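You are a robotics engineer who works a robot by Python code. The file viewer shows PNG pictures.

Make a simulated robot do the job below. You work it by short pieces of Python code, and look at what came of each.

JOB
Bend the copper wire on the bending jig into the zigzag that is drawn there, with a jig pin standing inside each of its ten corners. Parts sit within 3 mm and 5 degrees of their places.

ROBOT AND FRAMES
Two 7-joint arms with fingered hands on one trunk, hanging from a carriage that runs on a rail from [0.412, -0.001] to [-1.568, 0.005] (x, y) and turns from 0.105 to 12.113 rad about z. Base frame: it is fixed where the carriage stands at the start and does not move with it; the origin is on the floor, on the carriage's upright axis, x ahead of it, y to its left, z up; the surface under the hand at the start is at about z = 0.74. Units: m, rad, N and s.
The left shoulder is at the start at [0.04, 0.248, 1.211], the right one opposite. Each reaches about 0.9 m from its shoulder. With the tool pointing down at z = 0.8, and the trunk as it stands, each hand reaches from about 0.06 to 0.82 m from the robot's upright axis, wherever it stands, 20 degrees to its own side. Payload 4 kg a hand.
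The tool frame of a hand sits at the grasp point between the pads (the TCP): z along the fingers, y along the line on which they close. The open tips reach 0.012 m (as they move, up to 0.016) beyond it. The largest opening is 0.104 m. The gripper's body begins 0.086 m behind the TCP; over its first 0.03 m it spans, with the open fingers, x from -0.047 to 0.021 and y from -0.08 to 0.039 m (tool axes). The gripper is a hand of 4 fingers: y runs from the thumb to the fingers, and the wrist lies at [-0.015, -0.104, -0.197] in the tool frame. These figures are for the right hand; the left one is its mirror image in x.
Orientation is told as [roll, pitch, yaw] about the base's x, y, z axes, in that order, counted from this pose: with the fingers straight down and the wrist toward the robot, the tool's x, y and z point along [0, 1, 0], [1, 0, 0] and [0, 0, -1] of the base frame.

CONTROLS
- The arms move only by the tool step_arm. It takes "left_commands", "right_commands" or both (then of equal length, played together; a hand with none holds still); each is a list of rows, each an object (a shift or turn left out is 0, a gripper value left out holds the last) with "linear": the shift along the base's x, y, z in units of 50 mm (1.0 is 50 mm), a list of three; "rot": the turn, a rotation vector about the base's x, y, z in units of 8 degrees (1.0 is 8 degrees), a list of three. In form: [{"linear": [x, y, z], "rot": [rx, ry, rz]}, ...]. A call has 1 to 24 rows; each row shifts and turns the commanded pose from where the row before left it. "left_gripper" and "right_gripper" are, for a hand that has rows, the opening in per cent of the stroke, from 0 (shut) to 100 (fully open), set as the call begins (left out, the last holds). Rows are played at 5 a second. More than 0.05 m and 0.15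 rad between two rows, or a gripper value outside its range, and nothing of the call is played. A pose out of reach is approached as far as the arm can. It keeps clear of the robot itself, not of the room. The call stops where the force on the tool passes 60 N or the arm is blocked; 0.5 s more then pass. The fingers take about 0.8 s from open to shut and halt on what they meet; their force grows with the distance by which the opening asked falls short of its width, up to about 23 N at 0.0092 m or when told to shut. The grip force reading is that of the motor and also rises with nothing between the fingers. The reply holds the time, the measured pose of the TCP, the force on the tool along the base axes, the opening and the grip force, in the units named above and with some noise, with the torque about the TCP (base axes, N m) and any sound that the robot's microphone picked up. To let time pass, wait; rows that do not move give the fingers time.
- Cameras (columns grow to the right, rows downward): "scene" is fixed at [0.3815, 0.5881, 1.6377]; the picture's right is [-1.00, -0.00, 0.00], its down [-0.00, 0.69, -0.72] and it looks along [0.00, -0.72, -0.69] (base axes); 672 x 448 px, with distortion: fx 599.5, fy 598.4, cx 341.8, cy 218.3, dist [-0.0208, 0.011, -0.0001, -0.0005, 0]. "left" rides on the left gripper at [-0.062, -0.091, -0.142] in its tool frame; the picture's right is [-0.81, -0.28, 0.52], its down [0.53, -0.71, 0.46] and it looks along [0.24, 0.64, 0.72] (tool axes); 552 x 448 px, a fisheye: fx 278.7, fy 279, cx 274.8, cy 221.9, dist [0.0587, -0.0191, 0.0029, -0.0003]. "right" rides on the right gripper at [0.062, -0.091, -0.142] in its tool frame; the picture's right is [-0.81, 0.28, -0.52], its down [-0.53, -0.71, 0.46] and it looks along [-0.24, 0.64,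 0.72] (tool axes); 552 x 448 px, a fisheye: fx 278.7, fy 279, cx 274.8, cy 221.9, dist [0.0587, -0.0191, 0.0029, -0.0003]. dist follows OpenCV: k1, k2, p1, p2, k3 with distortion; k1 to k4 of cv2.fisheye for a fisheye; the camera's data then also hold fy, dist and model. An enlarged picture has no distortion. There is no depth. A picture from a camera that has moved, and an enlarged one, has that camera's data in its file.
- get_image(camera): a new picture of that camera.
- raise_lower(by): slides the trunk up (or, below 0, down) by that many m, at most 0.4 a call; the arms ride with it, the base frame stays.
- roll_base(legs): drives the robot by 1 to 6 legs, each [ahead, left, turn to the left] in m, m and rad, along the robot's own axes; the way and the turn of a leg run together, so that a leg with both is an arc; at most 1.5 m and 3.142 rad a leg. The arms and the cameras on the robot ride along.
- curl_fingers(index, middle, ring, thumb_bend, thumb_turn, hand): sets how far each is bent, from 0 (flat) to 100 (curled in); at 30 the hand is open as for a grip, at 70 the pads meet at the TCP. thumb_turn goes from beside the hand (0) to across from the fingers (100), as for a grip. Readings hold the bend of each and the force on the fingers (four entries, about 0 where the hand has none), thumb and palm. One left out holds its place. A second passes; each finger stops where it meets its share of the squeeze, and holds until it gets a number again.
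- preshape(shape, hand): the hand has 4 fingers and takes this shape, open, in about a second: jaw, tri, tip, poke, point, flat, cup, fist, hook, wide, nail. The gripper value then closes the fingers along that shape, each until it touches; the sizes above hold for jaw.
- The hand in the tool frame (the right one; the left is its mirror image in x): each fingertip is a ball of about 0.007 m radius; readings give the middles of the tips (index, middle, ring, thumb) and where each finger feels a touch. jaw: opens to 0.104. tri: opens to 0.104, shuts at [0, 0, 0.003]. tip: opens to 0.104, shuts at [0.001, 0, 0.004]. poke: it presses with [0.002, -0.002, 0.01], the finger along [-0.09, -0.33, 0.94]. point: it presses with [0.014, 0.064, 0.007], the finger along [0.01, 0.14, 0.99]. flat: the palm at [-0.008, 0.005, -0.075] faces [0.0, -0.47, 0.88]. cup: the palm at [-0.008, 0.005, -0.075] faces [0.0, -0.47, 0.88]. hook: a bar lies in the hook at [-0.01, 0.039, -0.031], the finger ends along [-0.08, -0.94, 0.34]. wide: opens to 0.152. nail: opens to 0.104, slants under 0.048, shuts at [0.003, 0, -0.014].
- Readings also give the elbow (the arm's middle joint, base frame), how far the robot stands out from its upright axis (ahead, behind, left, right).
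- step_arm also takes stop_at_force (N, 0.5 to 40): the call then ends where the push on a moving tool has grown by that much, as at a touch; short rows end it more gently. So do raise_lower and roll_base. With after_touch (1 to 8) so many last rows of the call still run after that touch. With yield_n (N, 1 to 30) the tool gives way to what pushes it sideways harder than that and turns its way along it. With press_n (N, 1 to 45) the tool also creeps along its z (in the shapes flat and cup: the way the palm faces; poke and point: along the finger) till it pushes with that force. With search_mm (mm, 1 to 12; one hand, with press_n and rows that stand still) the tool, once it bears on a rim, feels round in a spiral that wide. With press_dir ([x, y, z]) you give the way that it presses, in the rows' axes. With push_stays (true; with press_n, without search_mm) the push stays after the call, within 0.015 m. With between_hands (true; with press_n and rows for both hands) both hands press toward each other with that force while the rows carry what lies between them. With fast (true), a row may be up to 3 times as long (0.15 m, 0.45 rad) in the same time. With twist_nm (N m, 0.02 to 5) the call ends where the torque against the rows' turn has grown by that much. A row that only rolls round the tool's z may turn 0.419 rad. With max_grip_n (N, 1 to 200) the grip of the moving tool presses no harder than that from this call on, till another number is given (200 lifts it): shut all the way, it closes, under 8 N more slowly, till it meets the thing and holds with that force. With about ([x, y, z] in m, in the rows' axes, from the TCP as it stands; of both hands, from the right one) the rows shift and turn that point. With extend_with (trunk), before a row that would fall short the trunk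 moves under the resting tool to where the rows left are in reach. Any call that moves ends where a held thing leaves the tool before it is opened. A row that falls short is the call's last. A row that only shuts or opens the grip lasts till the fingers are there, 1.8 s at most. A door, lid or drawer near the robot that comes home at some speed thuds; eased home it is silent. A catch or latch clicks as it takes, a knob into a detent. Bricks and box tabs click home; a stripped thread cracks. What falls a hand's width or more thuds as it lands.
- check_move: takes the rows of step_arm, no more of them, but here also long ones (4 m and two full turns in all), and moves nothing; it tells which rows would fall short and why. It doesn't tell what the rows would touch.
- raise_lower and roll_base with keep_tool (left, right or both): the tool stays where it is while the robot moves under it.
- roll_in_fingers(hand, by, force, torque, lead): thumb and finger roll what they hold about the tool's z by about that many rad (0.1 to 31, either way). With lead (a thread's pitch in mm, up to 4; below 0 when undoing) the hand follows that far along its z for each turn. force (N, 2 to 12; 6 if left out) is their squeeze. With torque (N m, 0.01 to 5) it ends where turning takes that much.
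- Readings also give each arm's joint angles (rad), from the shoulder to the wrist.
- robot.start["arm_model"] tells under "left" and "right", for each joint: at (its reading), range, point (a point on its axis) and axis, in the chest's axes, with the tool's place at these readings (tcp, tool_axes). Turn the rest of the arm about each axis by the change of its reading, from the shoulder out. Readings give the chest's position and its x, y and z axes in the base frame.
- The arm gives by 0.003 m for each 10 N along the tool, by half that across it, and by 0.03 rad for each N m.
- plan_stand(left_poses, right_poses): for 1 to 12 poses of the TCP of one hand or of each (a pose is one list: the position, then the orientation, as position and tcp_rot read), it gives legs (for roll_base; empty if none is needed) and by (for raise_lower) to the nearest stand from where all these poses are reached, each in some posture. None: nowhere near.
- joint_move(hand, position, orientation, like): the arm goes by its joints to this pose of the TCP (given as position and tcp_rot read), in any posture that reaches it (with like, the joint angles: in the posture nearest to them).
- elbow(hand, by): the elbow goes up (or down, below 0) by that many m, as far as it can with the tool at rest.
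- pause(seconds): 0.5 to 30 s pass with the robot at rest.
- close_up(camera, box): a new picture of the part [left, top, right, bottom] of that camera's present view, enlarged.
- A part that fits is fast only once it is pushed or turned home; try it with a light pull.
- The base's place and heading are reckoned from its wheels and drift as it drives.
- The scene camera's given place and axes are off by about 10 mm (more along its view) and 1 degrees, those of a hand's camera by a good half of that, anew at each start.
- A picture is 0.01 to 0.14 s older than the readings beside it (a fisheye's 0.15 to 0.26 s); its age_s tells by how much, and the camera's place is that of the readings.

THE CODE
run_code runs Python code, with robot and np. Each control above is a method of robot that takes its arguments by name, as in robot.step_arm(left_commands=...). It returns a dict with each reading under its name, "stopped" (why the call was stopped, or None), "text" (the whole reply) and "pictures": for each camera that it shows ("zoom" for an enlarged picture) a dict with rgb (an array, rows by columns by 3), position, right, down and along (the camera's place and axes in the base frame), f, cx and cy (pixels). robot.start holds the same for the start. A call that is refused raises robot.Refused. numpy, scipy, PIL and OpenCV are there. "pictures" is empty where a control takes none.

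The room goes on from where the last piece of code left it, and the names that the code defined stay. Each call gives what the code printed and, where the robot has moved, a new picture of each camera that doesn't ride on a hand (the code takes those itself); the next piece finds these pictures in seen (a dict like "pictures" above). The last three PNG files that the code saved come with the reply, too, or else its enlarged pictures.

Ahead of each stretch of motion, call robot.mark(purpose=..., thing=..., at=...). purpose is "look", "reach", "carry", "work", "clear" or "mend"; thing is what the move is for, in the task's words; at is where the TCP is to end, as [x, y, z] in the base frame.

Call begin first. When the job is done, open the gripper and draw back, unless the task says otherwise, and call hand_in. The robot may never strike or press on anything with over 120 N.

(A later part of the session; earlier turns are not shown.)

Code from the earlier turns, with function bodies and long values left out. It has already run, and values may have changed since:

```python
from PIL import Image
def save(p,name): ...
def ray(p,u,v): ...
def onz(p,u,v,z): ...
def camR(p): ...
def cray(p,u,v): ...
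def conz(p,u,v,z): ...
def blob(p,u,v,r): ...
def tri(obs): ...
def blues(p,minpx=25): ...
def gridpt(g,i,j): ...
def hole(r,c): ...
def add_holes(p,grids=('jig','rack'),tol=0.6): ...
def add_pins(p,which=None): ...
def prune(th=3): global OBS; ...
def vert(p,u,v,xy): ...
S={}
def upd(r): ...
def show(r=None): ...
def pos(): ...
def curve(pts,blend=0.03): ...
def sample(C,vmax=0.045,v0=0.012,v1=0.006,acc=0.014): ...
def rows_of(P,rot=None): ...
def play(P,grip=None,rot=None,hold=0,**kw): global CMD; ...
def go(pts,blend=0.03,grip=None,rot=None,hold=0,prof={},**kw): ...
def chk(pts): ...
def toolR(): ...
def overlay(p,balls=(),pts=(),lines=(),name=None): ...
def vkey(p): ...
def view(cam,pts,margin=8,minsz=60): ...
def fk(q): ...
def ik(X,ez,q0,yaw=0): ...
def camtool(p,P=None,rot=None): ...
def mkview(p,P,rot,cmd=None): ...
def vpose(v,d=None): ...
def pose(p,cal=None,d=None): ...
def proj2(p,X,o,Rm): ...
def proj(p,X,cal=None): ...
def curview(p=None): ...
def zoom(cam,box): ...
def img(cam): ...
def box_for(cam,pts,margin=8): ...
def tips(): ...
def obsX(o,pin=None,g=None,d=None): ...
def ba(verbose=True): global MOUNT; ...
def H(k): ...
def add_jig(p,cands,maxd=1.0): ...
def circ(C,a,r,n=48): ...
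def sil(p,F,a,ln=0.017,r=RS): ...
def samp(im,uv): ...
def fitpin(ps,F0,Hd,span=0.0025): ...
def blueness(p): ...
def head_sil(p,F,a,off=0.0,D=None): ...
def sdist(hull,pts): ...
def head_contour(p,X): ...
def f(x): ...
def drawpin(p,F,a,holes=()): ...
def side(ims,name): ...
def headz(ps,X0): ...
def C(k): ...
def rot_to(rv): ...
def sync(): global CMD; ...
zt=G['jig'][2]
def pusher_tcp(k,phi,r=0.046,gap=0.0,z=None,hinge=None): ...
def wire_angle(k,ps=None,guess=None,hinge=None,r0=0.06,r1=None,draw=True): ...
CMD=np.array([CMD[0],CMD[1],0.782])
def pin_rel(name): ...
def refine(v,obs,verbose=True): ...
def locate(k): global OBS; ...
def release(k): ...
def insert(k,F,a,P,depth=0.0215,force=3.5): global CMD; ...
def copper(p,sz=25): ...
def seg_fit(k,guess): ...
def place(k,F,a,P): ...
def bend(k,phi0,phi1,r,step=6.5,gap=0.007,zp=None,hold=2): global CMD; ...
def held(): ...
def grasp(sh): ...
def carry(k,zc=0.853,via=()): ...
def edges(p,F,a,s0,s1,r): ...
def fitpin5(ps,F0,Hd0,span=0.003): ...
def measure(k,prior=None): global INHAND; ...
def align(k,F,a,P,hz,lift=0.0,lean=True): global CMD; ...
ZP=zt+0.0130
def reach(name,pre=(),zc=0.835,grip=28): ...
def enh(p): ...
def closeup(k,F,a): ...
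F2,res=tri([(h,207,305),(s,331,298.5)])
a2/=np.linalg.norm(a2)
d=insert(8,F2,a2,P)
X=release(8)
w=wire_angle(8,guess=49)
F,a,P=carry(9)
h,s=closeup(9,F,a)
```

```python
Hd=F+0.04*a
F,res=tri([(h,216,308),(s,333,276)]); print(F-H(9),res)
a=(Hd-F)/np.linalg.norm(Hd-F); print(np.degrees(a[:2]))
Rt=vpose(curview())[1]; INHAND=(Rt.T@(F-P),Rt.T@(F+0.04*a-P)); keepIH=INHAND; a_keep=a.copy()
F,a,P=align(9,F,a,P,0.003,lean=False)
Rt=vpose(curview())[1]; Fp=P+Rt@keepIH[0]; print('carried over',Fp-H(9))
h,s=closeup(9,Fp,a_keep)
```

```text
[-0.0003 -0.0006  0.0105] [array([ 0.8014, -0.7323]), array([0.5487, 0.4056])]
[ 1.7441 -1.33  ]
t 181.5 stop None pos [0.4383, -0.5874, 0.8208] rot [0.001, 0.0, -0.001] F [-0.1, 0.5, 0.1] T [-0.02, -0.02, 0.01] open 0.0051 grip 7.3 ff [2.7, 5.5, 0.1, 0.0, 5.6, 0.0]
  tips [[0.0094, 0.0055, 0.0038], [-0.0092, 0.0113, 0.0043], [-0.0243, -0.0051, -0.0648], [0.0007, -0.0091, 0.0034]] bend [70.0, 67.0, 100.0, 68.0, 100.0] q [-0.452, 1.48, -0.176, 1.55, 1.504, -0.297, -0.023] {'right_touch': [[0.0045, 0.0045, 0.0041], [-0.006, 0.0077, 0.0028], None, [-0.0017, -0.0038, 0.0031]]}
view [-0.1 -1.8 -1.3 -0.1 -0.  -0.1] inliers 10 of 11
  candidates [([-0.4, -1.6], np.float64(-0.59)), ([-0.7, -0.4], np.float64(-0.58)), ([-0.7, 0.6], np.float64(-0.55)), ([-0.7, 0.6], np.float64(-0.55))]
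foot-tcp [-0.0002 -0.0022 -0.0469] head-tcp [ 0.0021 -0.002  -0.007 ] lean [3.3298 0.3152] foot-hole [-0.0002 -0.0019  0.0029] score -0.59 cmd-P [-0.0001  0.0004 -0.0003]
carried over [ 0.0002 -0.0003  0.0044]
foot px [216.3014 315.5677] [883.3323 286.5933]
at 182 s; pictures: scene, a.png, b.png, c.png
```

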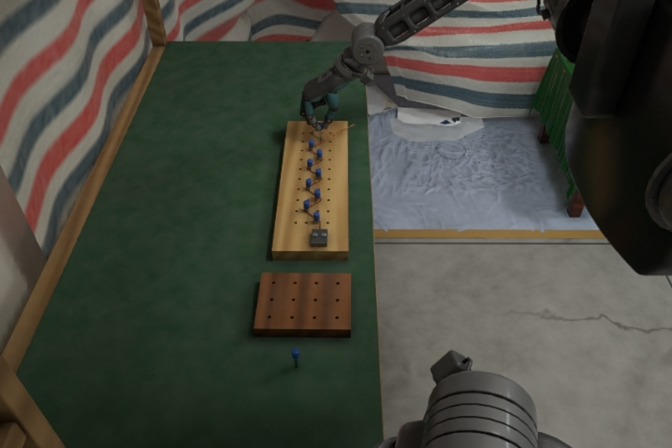

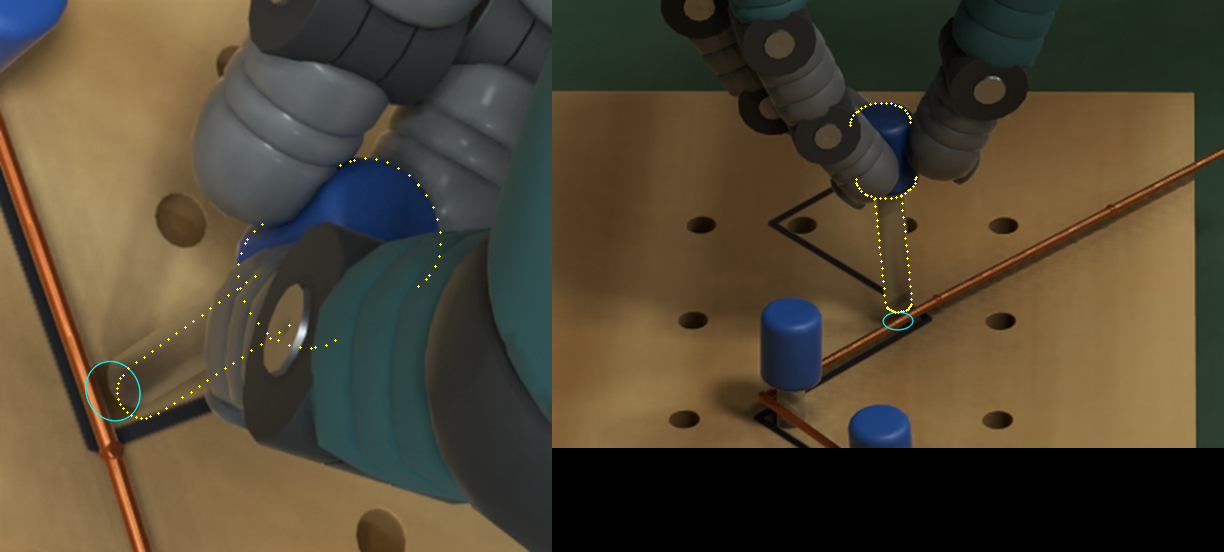

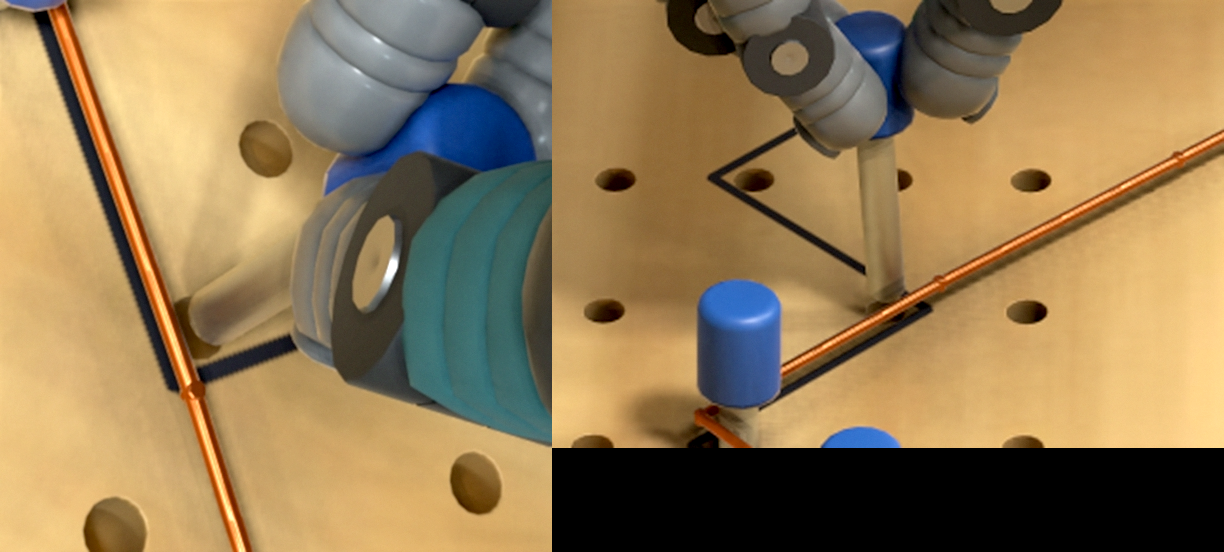

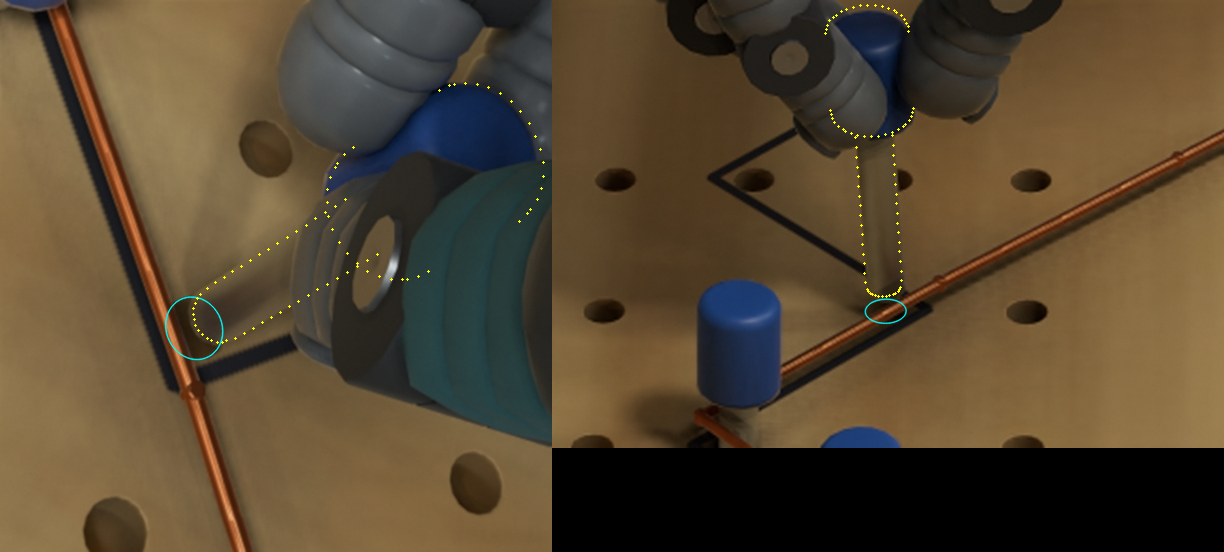

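```python
F2,res=tri([(h,214,318),(s,334,293)]); print(F2-H(9),res)
assert np.hypot(*(F2-H(9))[:2])<0.0015
d=insert(9,F2,a_keep,P)
assert d>0.018
X=release(9); assert X[2]<0.0195
side([np.array(Image.open('a.png'))],'c.png')
w=wire_angle(9,guess=-48); print(w)
ang,gap=bend(9,-49,48,0.082)
```

```text
[ 0.     -0.0004  0.0033] [array([-2.2608,  2.0515]), array([-1.5413, -1.1413])]
t 183.7 stop None pos [0.4374, -0.5869, 0.7961] rot [0.001, 0.0, -0.001] F [0.4, -0.6, -0.2] T [0.01, -0.04, 0.02] open 0.0058 grip 7.0 ff [2.4, 5.3, 0.0, 0.1, 5.7, 0.1]
  tips [[0.0093, 0.0068, 0.0038], [-0.0111, 0.0105, 0.0025], [-0.0255, -0.0039, -0.0663], [0.0007, -0.0091, 0.0034]] bend [70.0, 68.0, 100.0, 68.0, 100.0] q [-0.339, 1.349, -0.222, 1.496, 1.429, -0.356, -0.077] {'right_touch': [[0.0041, 0.0049, 0.0036], [-0.0063, 0.0066, 0.003], None, [-0.0009, -0.0048, 0.0029]]}
depth 0.0214
view [ 0.8 -0.9 -1.5 -0.1  0.   0.2] inliers 5 of 7
cmd-P [-0.0004  0.0001 -0.    ] read-P [-0.0007  0.0013  0.0018]
head centre - hole [ 0.0005 -0.0008  0.0177]
(np.float64(-46.98), np.float64(-1.07), np.float64(0.133))
every row is in reach 20
t 189.6 stop None pos [0.5225, -0.6498, 0.7829] rot [0.002, -0.024, 0.001] F [-1.5, -1.4, 2.1] T [-0.01, 0.05, -0.05] open 0.0522 grip 0.0 ff [0.1, 0.0, 0.0, 0.1, 2.2, 0.1]
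  tips [[0.0088, 0.0334, 0.0043], [-0.0095, 0.0336, 0.0036], [-0.0251, -0.0067, -0.0562], [-0.0004, -0.0336, 0.0031]] bend [50.0, 50.0, 95.0, 50.0, 100.0] q [0.284, 1.011, -0.367, 0.935, 1.539, -0.644, -0.628] {'right_touch': [None, None, None, [0.003, -0.0308, 0.0077]]}
[ 0.522  -0.6502  0.7825] [-1.43, -1.02, 2.0]
wire (np.float64(47.17), np.float64(-0.18), np.float64(0.287))
segment 9 angle 46.1 off 0.4 mm, wire centre to next hole centre 6.0 mm score 0.31
at 190 s; pictures: scene, c.png, b.png, a.png
```

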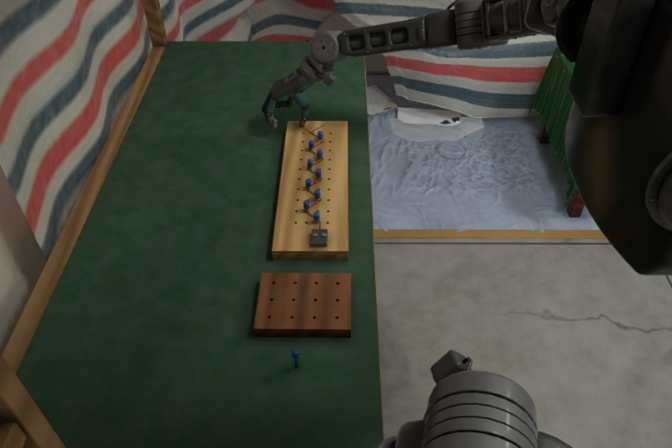

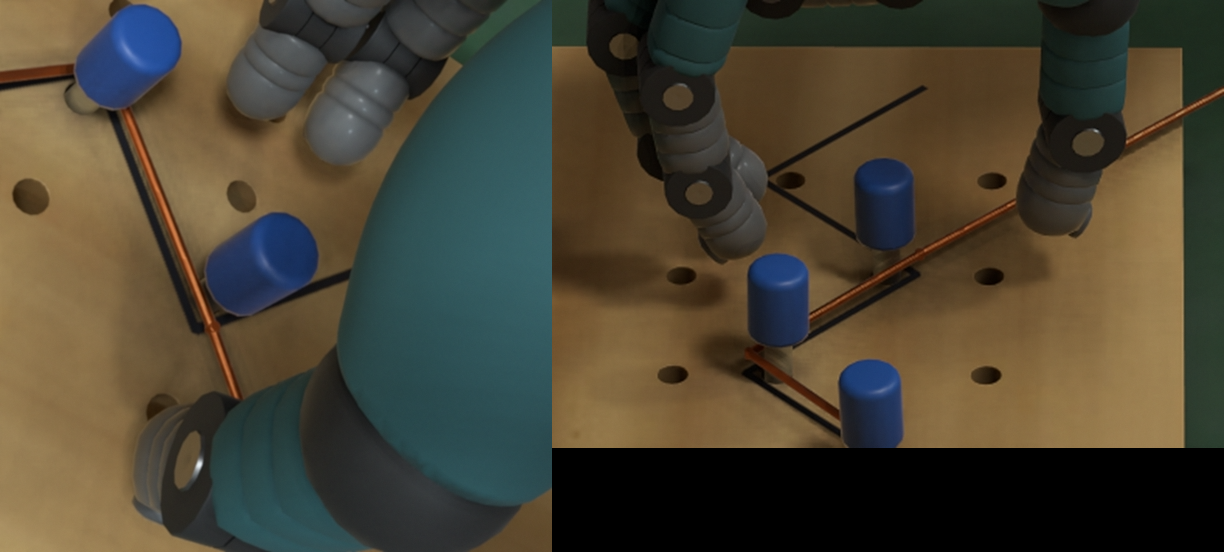

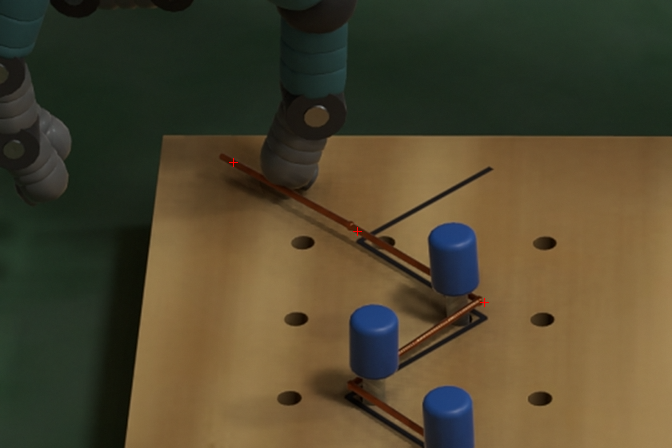

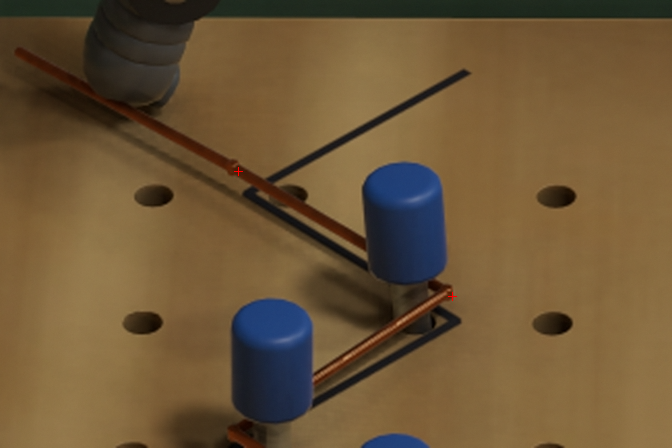

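```python
sh=reach('G',pre=[pusher_tcp(9,45,0.082,z=ZP+0.004)])
```

```text
every row is in reach
t 194.3 stop None pos [0.4633, 0.02, 0.786] rot [-0.004, 0.0, -0.001] F [0.8, 0.1, -0.3] T [-0.01, 0.02, -0.02] open 0.0285 grip 0.0 ff [0.0, 0.1, 0.0, 0.1, 0.0, 0.0]
  tips [[0.0091, 0.0205, 0.0036], [-0.0098, 0.0228, 0.0038], [-0.0253, -0.0076, -0.0545], [-0.0002, -0.0224, 0.003]] bend [59.0, 59.0, 95.0, 60.0, 100.0] q [0.311, 0.183, -0.974, 1.672, -0.183, -1.342, 1.014] {'right_touch': [None, None, None, [0.003, -0.0308, 0.0077]]}
pin moved by [ 0.001  -0.0013  0.    ] fit 0.08 needed shift [ 0.0006 -0.0012 -0.0004] cmd-P [ 0.0006 -0.0012 -0.0004]
at 194 s; pictures: scene, a.png
```

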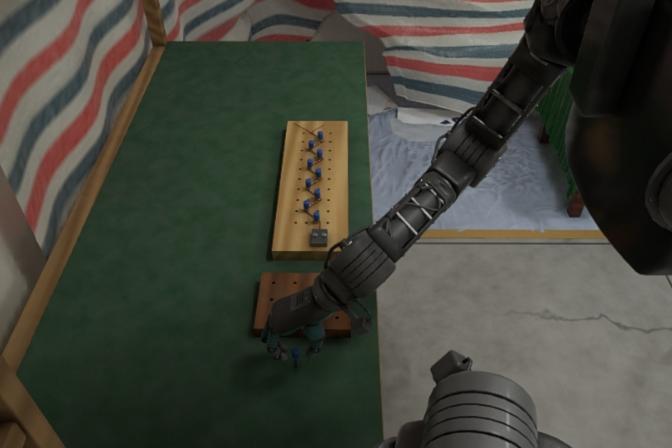

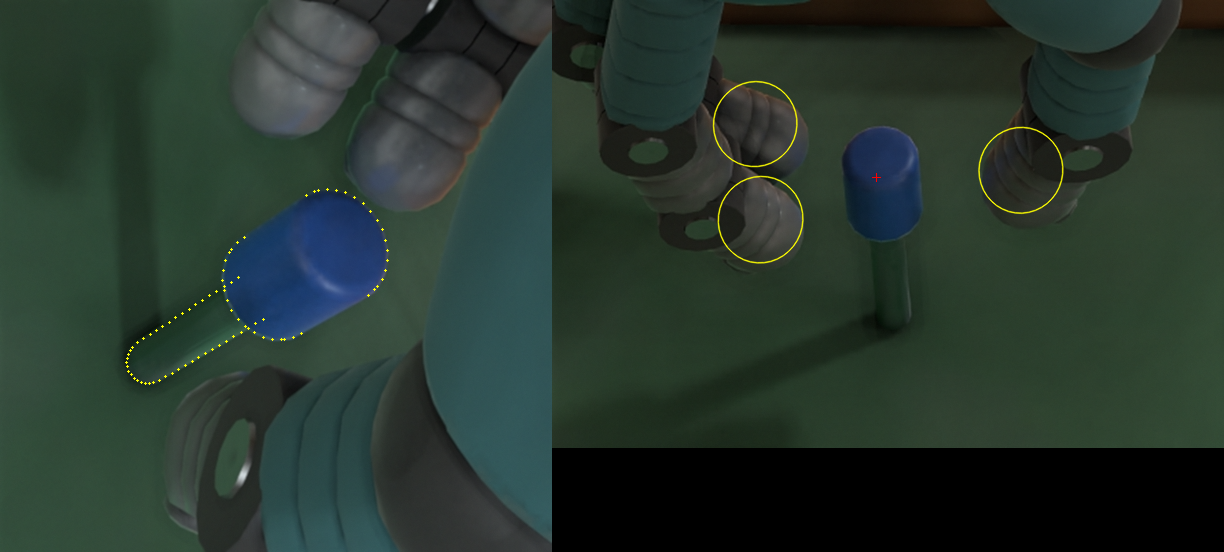

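```python
grasp(sh)
F,a,P=carry(10)
h,s=closeup(10,F,a)
```

```text
grip 0.0043 [3.8, 4.9, 0.0, 0.1, 5.9, 0.1] [[0.0039, 0.0045, 0.0041], [-0.0051, 0.0076, 0.0034], None, [-0.0012, -0.0032, 0.0028]]
every row is in reach
t 200.8 stop None pos [0.4606, -0.6235, 0.8274] rot [-0.004, 0.0, -0.001] F [-0.1, 0.2, -0.6] T [-0.05, 0.03, 0.01] open 0.0048 grip 6.4 ff [3.2, 5.3, 0.1, 0.0, 5.5, 0.0]
  tips [[0.0092, 0.0076, 0.0038], [-0.0091, 0.0096, 0.0032], [-0.025, -0.0045, -0.0666], [0.0001, -0.01, 0.0029]] bend [70.0, 68.0, 100.0, 68.0, 100.0] q [-0.18, 1.363, -0.283, 1.386, 1.623, -0.447, -0.286] {'right_touch': [[0.0042, 0.0043, 0.0043], [-0.0069, 0.0069, 0.0028], None, [-0.0007, -0.0044, 0.003]]}
view [ 0.8 -0.8 -0.6 -0.7 -0.2  0.7] inliers 11 of 12
  candidates [([-1.5, -2.2], np.float64(-0.61)), ([-1.7, -1.4], np.float64(-0.58)), ([-1.2, -4.3], np.float64(-0.57)), ([-2.3, 4.0], np.float64(-0.44))]
foot-tcp [-0.001  -0.002  -0.0461] head-tcp [ 0.0017 -0.0014 -0.0062] lean [3.8682 0.8177] foot-hole [-0.0002 -0.002   0.0111] score -0.61 cmd-P [-0.0013  0.0001 -0.0002]
foot px [233.6182 310.9349] [891.7289 267.7617]
at 201 s; pictures: scene, a.png, b.png, c.png
```

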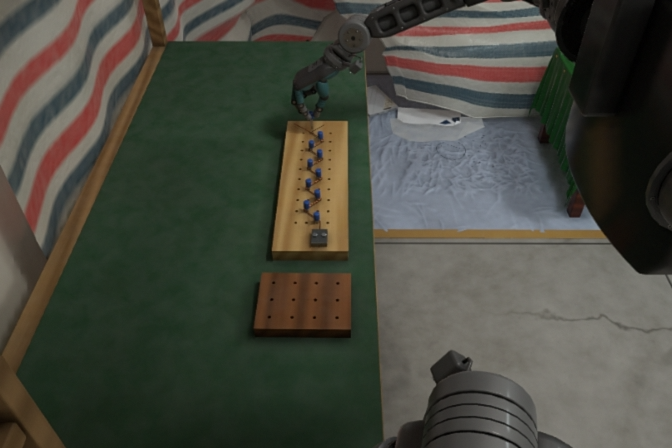

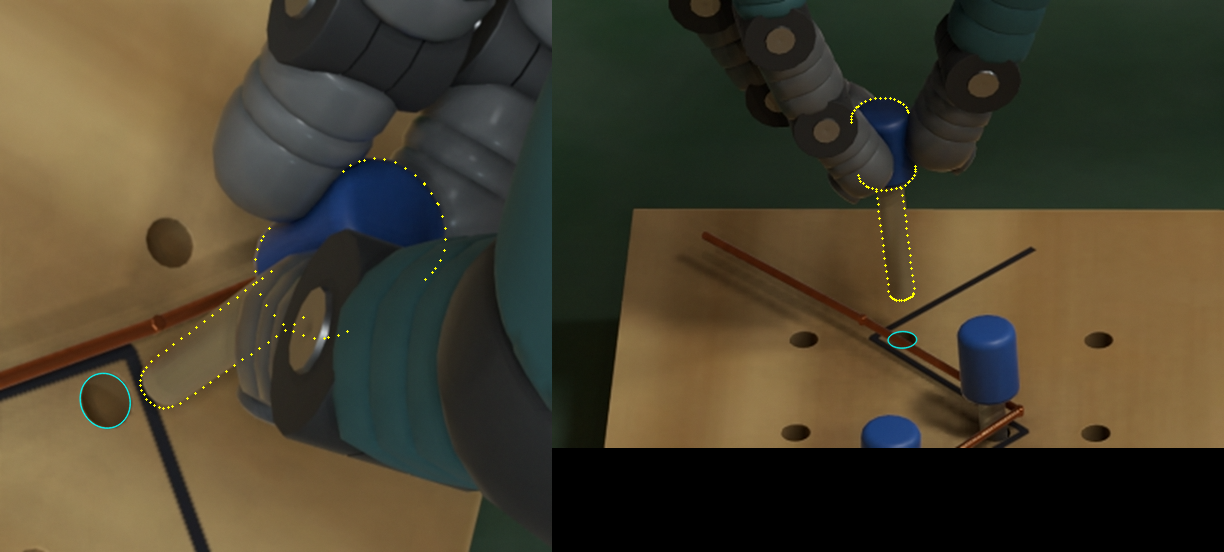

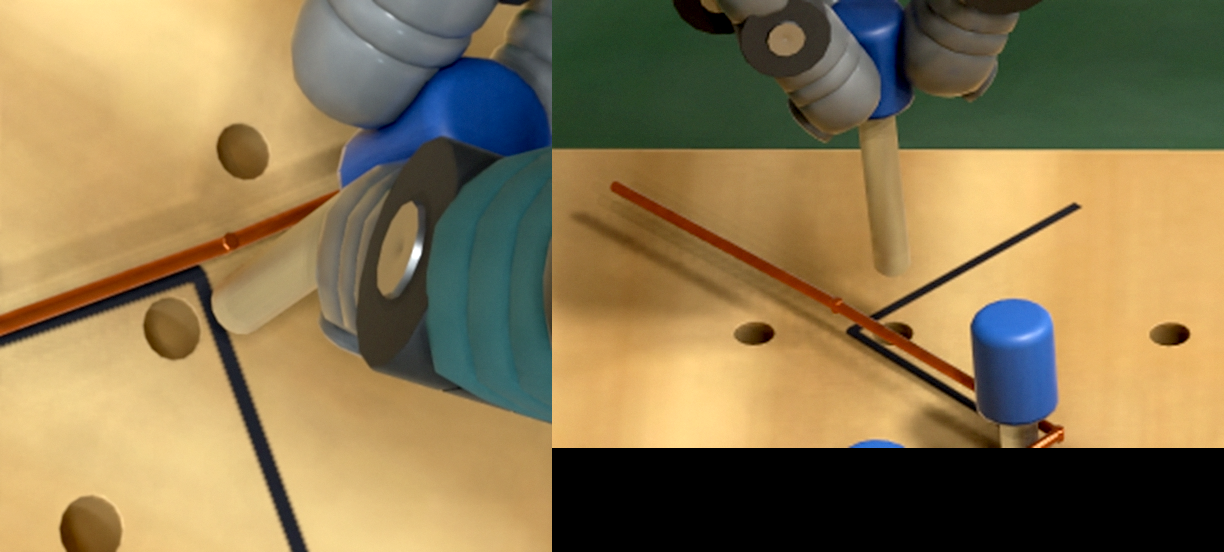

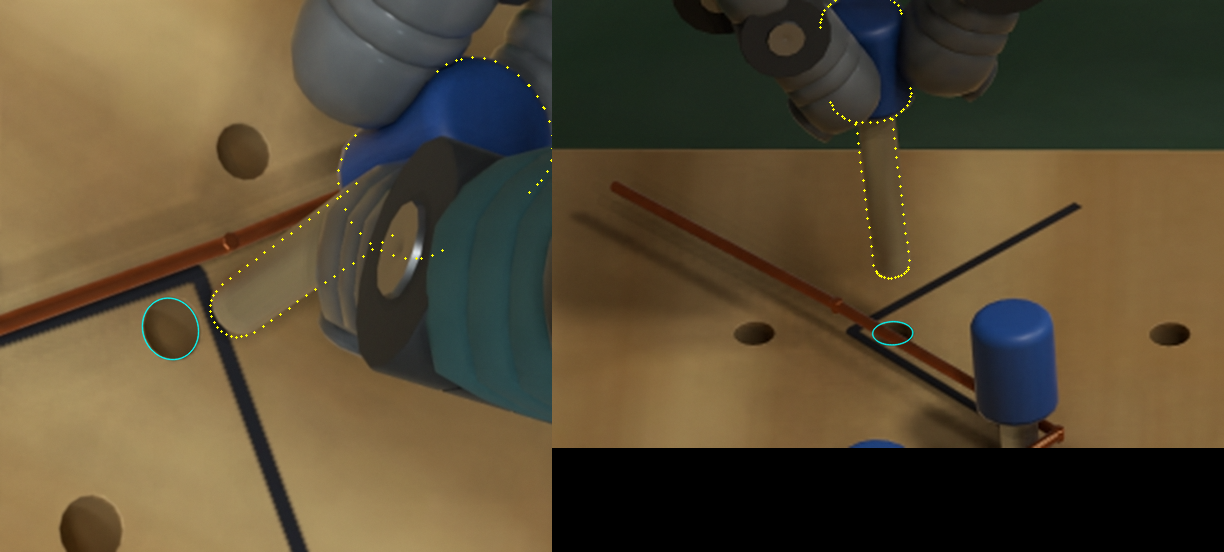

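```python
Hd=F+0.04*a+[-0.0005,0,0]
F,res=tri([(h,237,306),(s,340,266)]); print(F-H(10),res)
a=(Hd-F)/np.linalg.norm(Hd-F); print(np.degrees(a[:2]))
Rt=vpose(curview())[1]; INHAND=(Rt.T@(F-P),Rt.T@(F+0.04*a-P)); keepIH=INHAND
F,a,P=align(10,F,a,P,0.003,lean=True)
Rt=vpose(curview())[1]; Fp=P+Rt@keepIH[0]; a_keep=Rt@(keepIH[1]-keepIH[0])/0.04; print('carried over',Fp-H(10))
h,s=closeup(10,Fp,a_keep)
```

```text
[-0.0001 -0.0019  0.0117] [array([-1.6459,  1.5862]), array([-1.1489, -0.8161])]
[3.0392 0.5951]
t 202.1 stop None pos [0.4581, -0.6226, 0.8177] rot [0.004, -0.056, -0.001] F [-0.3, -0.1, -0.4] T [-0.01, 0.0, 0.0] open 0.0048 grip 6.9 ff [3.2, 5.3, 0.0, 0.0, 5.6, 0.0]
  tips [[0.0092, 0.0076, 0.0038], [-0.0091, 0.0096, 0.0032], [-0.025, -0.0045, -0.0666], [0.0001, -0.01, 0.0029]] bend [70.0, 68.0, 100.0, 68.0, 100.0] q [-0.258, 1.351, -0.237, 1.386, 1.71, -0.363, -0.375] {'right_touch': [[0.0044, 0.0042, 0.0035], [-0.0056, 0.0063, 0.0034], None, [-0.001, -0.0035, 0.0031]]}
view [ 0.5 -1.9 -0.4 -0.4 -0.1  0.2] inliers 10 of 10
  candidates [([-0.4, 0.6], np.float64(-0.43)), ([-1.1, 1.0], np.float64(-0.42)), ([-0.7, -1.0], np.float64(-0.31)), ([-1.5, -0.0], np.float64(-0.22))]
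foot-tcp [ 0.0013 -0.0008 -0.0459] head-tcp [ 0.0019 -0.0012 -0.0059] lean [ 0.9036 -0.5855] foot-hole [-0.001   0.0001  0.0023] score -0.43 cmd-P [-0.0005  0.0005  0.0001]
carried over [-0.0006 -0.0005  0.0027]
foot px [208.4541 323.2862] [895.1906 293.6192]
at 202 s; pictures: scene, a.png, b.png, c.png
```

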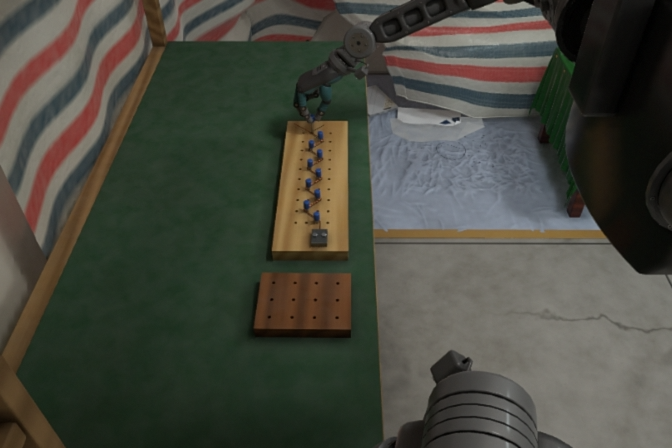

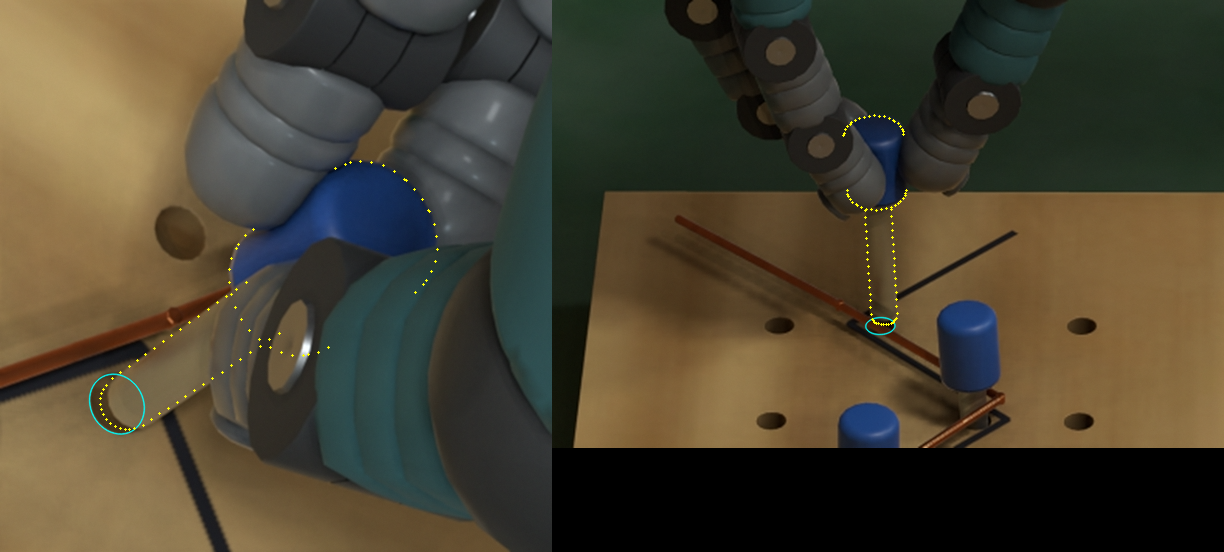

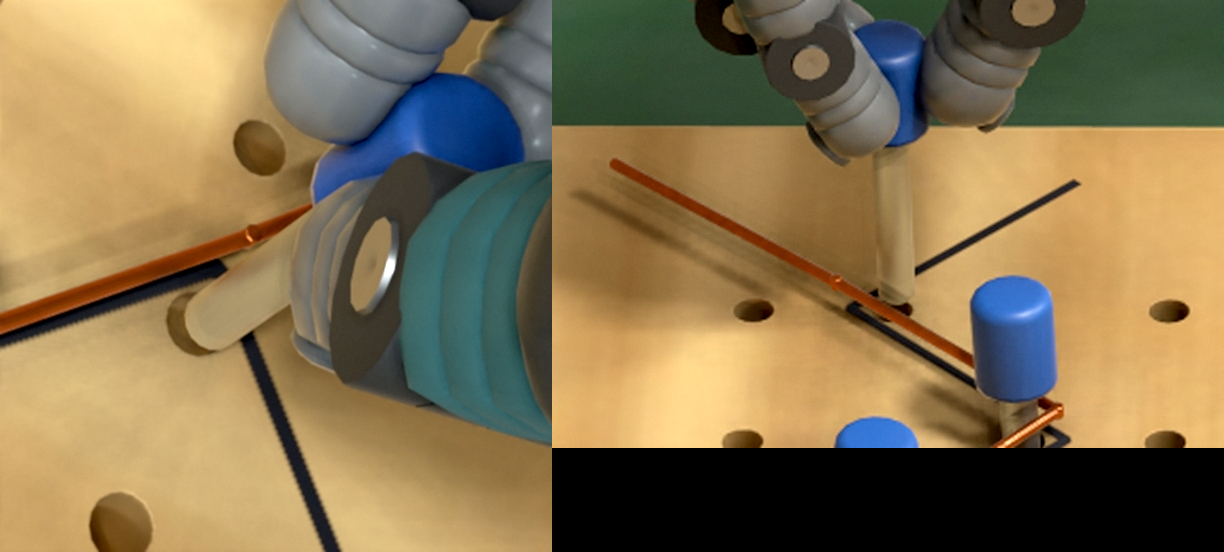

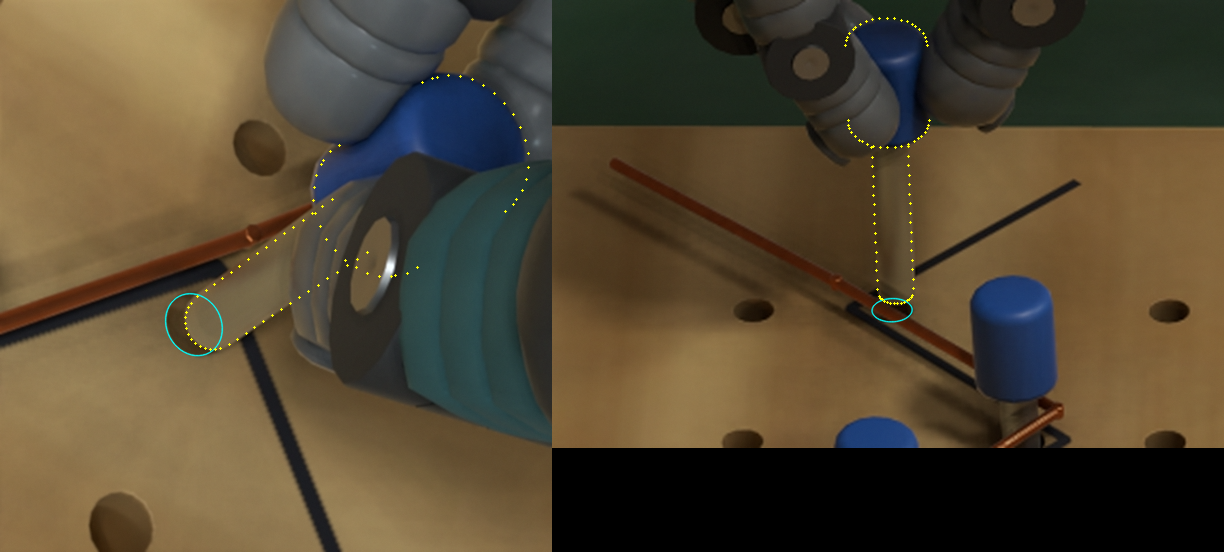

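```python
print('drawn end',conz(s,1079-552,182,zt)-C(10),'corner',conz(s,850-552,307,zt)-C(10))
d=insert(10,Fp,a_keep,P)
assert d>0.018
X=release(10); assert X[2]<0.0195
side([np.array(Image.open('a.png'))],'c.png')
def last(phi,z,gap=0.0,rc=0.042):
    sft=np.clip(phi/9.0,-1,1)
    return pusher_tcp(10,phi,rc-0.0085*np.cos(np.radians(phi))*sft,gap,z)
st=last(48,zt+0.0128,gap=0.005)
robot.mark(purpose='reach',thing='copper wire',at=list(st))
go([(CMD+st)/2+[0.001,0,0.002],st],rot=rot_to([0,0.03,0]),hold=3,prof=dict(vmax=0.01,v0=0.006,v1=0.003)); show(); print(S.get('right_mean force'))
locate(10); P=vpose(curview())[0]; print('height',P[2]-zt,'cmd-P',CMD-P)
T=tips(); s=view('scene',[H(8),H(10),T[0],T[1],T[3]],10,40); overlay(s,[(T[i],0.007) for i in (0,1,3)],name='a.png');
```

```text
drawn end [-0.0358 -0.0353  0.    ] corner [ 0.0001 -0.0003  0.    ]
t 204.3 stop None pos [0.4602, -0.6223, 0.7943] rot [0.004, -0.056, -0.001] F [-0.9, -0.9, 2.3] T [-0.04, 0.0, 0.01] open 0.0058 grip 7.2 ff [3.5, 5.4, 0.0, 0.0, 5.8, 0.1]
  tips [[0.0092, 0.0058, 0.004], [-0.0089, 0.0098, 0.0026], [-0.025, -0.0045, -0.0666], [0.0003, -0.0106, 0.0019]] bend [70.0, 68.0, 100.0, 67.0, 100.0] q [-0.178, 1.257, -0.272, 1.321, 1.665, -0.389, -0.426] {'right_touch': [[0.0043, 0.0039, 0.0047], [-0.0061, 0.0075, 0.0025], None, [-0.0005, -0.0047, 0.0032]]}
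depth 0.0207
view [-0.  -1.2 -1.4 -0.3 -0.1 -0.1] inliers 7 of 8
cmd-P [-0.0008  0.      0.001 ] read-P [0.0006 0.0015 0.0013]
head centre - hole [ 0.0007 -0.0012  0.0177]
t 207.1 stop None pos [0.4732, -0.6338, 0.7843] rot [0.009, 0.034, 0.008] F [0.3, 0.1, -0.5] T [0.0, -0.02, 0.02] open 0.0522 grip 0.1 ff [0.0, 0.0, 0.0, 0.0, 0.0, 0.0]
  tips [[0.0099, 0.0325, 0.0038], [-0.0079, 0.0329, 0.0036], [-0.0247, -0.0075, -0.0555], [-0.0003, -0.0344, 0.0032]] bend [50.0, 50.0, 95.0, 50.0, 100.0] q [0.049, 1.164, -0.356, 1.169, 1.574, -0.574, -0.456] {'right_touch': [[0.0043, 0.0039, 0.0047], [-0.0061, 0.0075, 0.0025], None, [-0.0005, -0.0047, 0.0032]]}
[-0.28, 0.03, 0.05]
view [ 0.6 -1.2 -1.3 -0.1 -0.  -0.6] inliers 9 of 9
height 0.014019508041338002 cmd-P [ 0.0004 -0.0005 -0.0012]
at 207 s; pictures: scene, c.png, a.png
```

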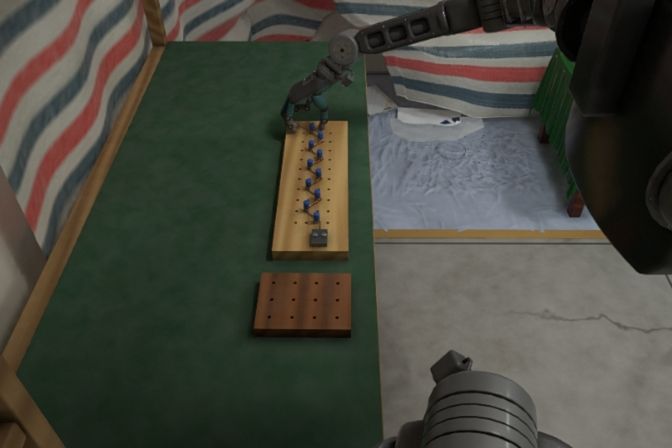

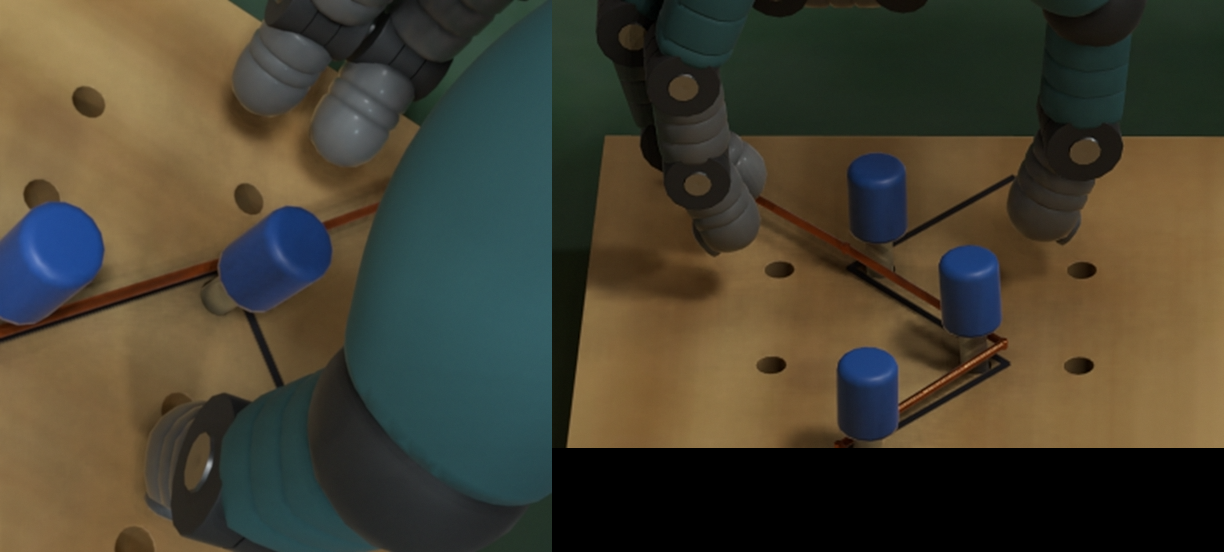

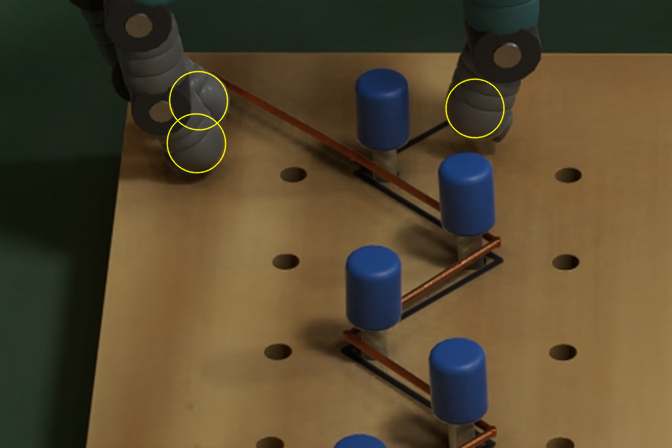

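```python
zl_=CMD[2]-0.0020
robot.mark(purpose='work',thing='copper wire',at=list(last(-45,zl_)))
Pts=[last(48,zl_+0.0006,gap=0.003),last(47,zl_)]+[last(p_,zl_) for p_ in (41,34,27,20,13,8,4,0,-4,-8,-13,-20,-27,-34,-39,-42)]
c=chk([Pts[0],Pts[9],Pts[-1]]); assert 'every row' in c,c
play(Pts,hold=2); show(); print(S.get('right_mean force'))
seg_fit(10,-40)
T=tips(); s=view('scene',[H(8),H(10),T[0],T[1],T[3]],10,40); overlay(s,[(T[i],0.007) for i in (0,1,3)],name='b.png');
```

```text
t 211.6 stop None pos [0.4122, -0.6699, 0.7827] rot [0.007, 0.027, 0.002] F [1.8, -1.4, 1.9] T [0.0, -0.06, -0.05] open 0.0516 grip 0.0 ff [3.3, 0.0, 0.0, 0.0, 0.1, 0.0]
  tips [[0.0098, 0.0313, 0.0026], [-0.0091, 0.0334, 0.0028], [-0.0247, -0.0075, -0.0555], [-0.0003, -0.0344, 0.0032]] bend [52.0, 50.0, 95.0, 50.0, 100.0] q [-0.284, 1.265, -0.171, 1.208, 1.876, -0.492, -0.677] {'right_touch': [[0.0111, 0.0287, 0.0061], None, None, None]}
[2.73, -1.08, 2.02]
segment 10 angle -40.3 off -1.4 mm, wire centre to next hole centre nan mm score 0.20
at 212 s; pictures: scene, a.png, b.png
```

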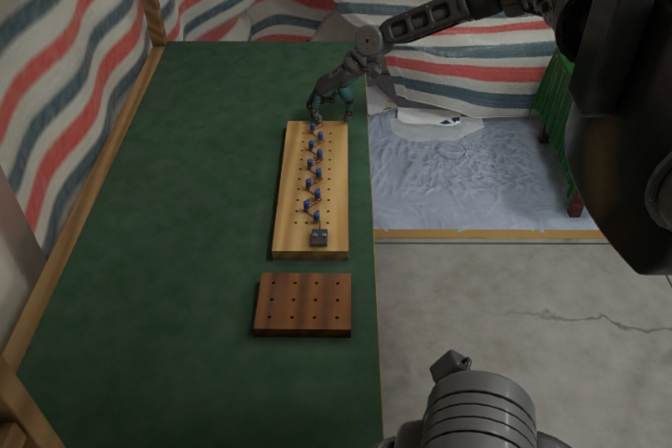

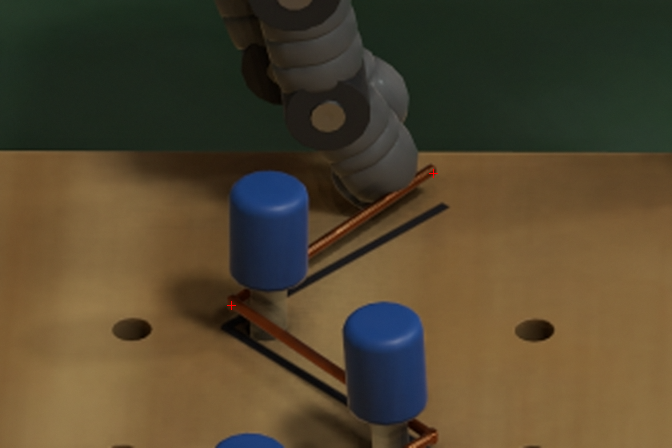

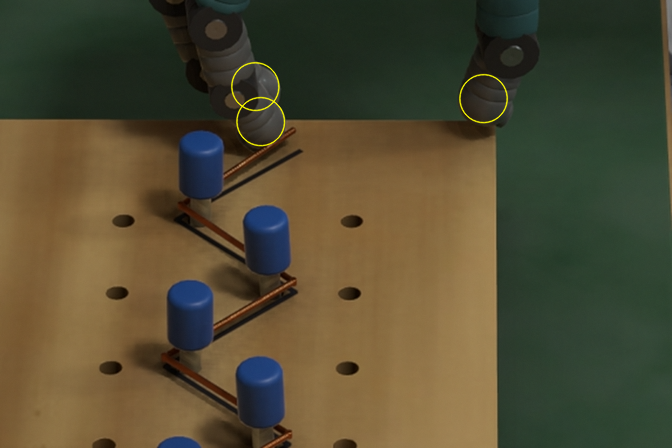

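```python
p_=view('scene',[C(10)+[0,0,0.0053],C(10)+[0,0,0.0053]+0.055*np.array([np.sin(np.radians(-40)),-np.cos(np.radians(-40)),0])],8,30)
hg=conz(p_,236,300,zt+0.0053); tp=conz(p_,433,171,zt+0.0053); print(hg-C(10),tp-C(10),np.degrees(np.arctan2((tp-hg)[0],-(tp-hg)[1])))
play([last(p_,zl_) for p_ in (-44,-45.5)],hold=2); show()
seg_fit(10,-44)
```

```text
[-0.0019 -0.0004  0.0053] [-0.0334 -0.0377  0.0053] -40.18652858564934
t 212.5 stop None pos [0.4107, -0.6685, 0.7838] rot [0.005, 0.029, 0.005] F [2.3, -2.2, 2.5] T [0.03, -0.07, -0.05] open 0.0524 grip 0.1 ff [3.5, 0.1, 0.0, 0.0, 0.0, 0.0]
  tips [[0.0078, 0.0333, 0.0045], [-0.0091, 0.0334, 0.0028], [-0.0247, -0.0075, -0.0555], [-0.0003, -0.0344, 0.0032]] bend [50.0, 50.0, 95.0, 50.0, 100.0] q [-0.312, 1.274, -0.159, 1.223, 1.883, -0.48, -0.672] {'right_touch': [[0.0105, 0.0297, 0.0071], None, None, None]}
segment 10 angle -42.3 off -1.3 mm, wire centre to next hole centre nan mm score 0.20
at 213 s; pictures: scene, a.png
```

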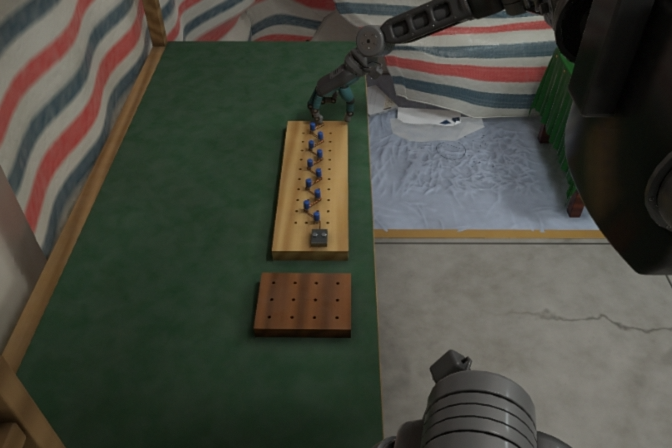

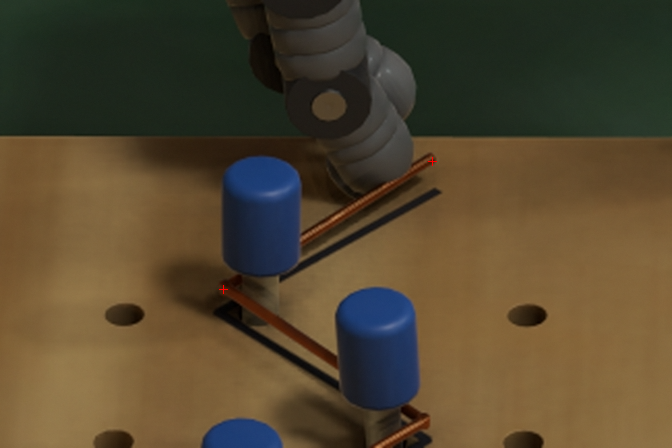

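```python
play([last(-47.8,zl_-0.0003)],hold=2); show()
seg_fit(10,-44)
```

```text
t 213.2 stop None pos [0.4093, -0.6684, 0.7829] rot [0.005, 0.026, 0.002] F [2.2, -1.9, 3.1] T [0.02, -0.1, -0.1] open 0.0526 grip 0.1 ff [4.1, 0.1, 0.0, 0.0, 0.0, 0.0]
  tips [[0.0078, 0.0333, 0.0045], [-0.0091, 0.0334, 0.0028], [-0.0247, -0.0075, -0.0555], [-0.0003, -0.0344, 0.0032]] bend [50.0, 50.0, 95.0, 50.0, 100.0] q [-0.321, 1.274, -0.155, 1.227, 1.887, -0.476, -0.674] {'right_touch': [[0.0125, 0.0307, 0.0069], None, None, None]}
segment 10 angle -43.4 off -1.2 mm, wire centre to next hole centre nan mm score 0.21
at 213 s; pictures: scene, a.png
```

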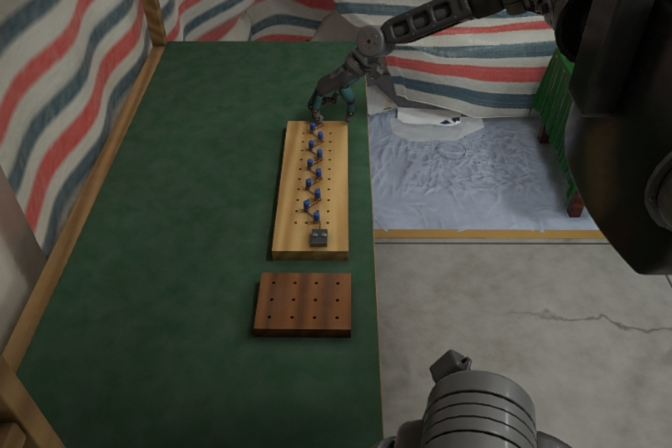

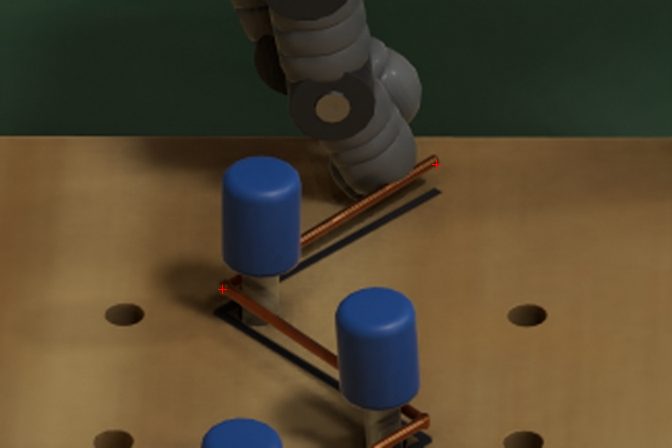

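```python
end=np.array([0.42,-0.50,0.99])
robot.mark(purpose='clear',thing='copper wire',at=list(end))
b1=last(-40,zl_+0.005)
pts=[b1,np.r_[b1[:2],0.86],end]; c=chk(pts); print(c); assert 'every row' in c
go(pts,blend=[0.005,0.04],grip=100,rot=rot_to([0,0,0]),hold=3,prof=dict(v0=0.006,v1=0.01)); show()
sA=view('scene',[C(1)+[0,0.02,0],C(5)+[0,0,0.03],C(2)],10,40); sB=view('scene',[C(5),C(10)+[0,-0.04,0.02],C(6)],8,40)
side([sA['rgb'],sB['rgb']],'a.png')
hA=view('right',[C(1)+[0,0.03,0],C(2),C(5),C(6)],20); hB=view('right',[C(5),C(6),C(10)+[-0.035,-0.035,0],C(10)],20)
side([hA['rgb'],hB['rgb']],'b.png')
```

```text
every row is in reach
t 216.0 stop None pos [0.4204, -0.499, 0.992] rot [-0.001, 0.007, 0.003] F [-0.7, 0.8, 0.7] T [0.01, 0.01, -0.01] open 0.0944 grip 0.2 ff [0.0, 0.0, 0.1, 0.0, 0.0, 0.0]
  tips [[0.0092, 0.0577, 0.0033], [-0.0085, 0.0589, 0.0045], [-0.0247, -0.0075, -0.0555], [0.0002, -0.0605, 0.0007]] bend [32.0, 30.0, 95.0, 35.0, 97.0] q [-0.785, 1.108, 0.756, 2.089, 1.126, -1.03, 0.208] {'right_touch': [[0.0125, 0.0307, 0.0069], None, None, None]}
at 218 s; pictures: scene, a.png, b.png
```

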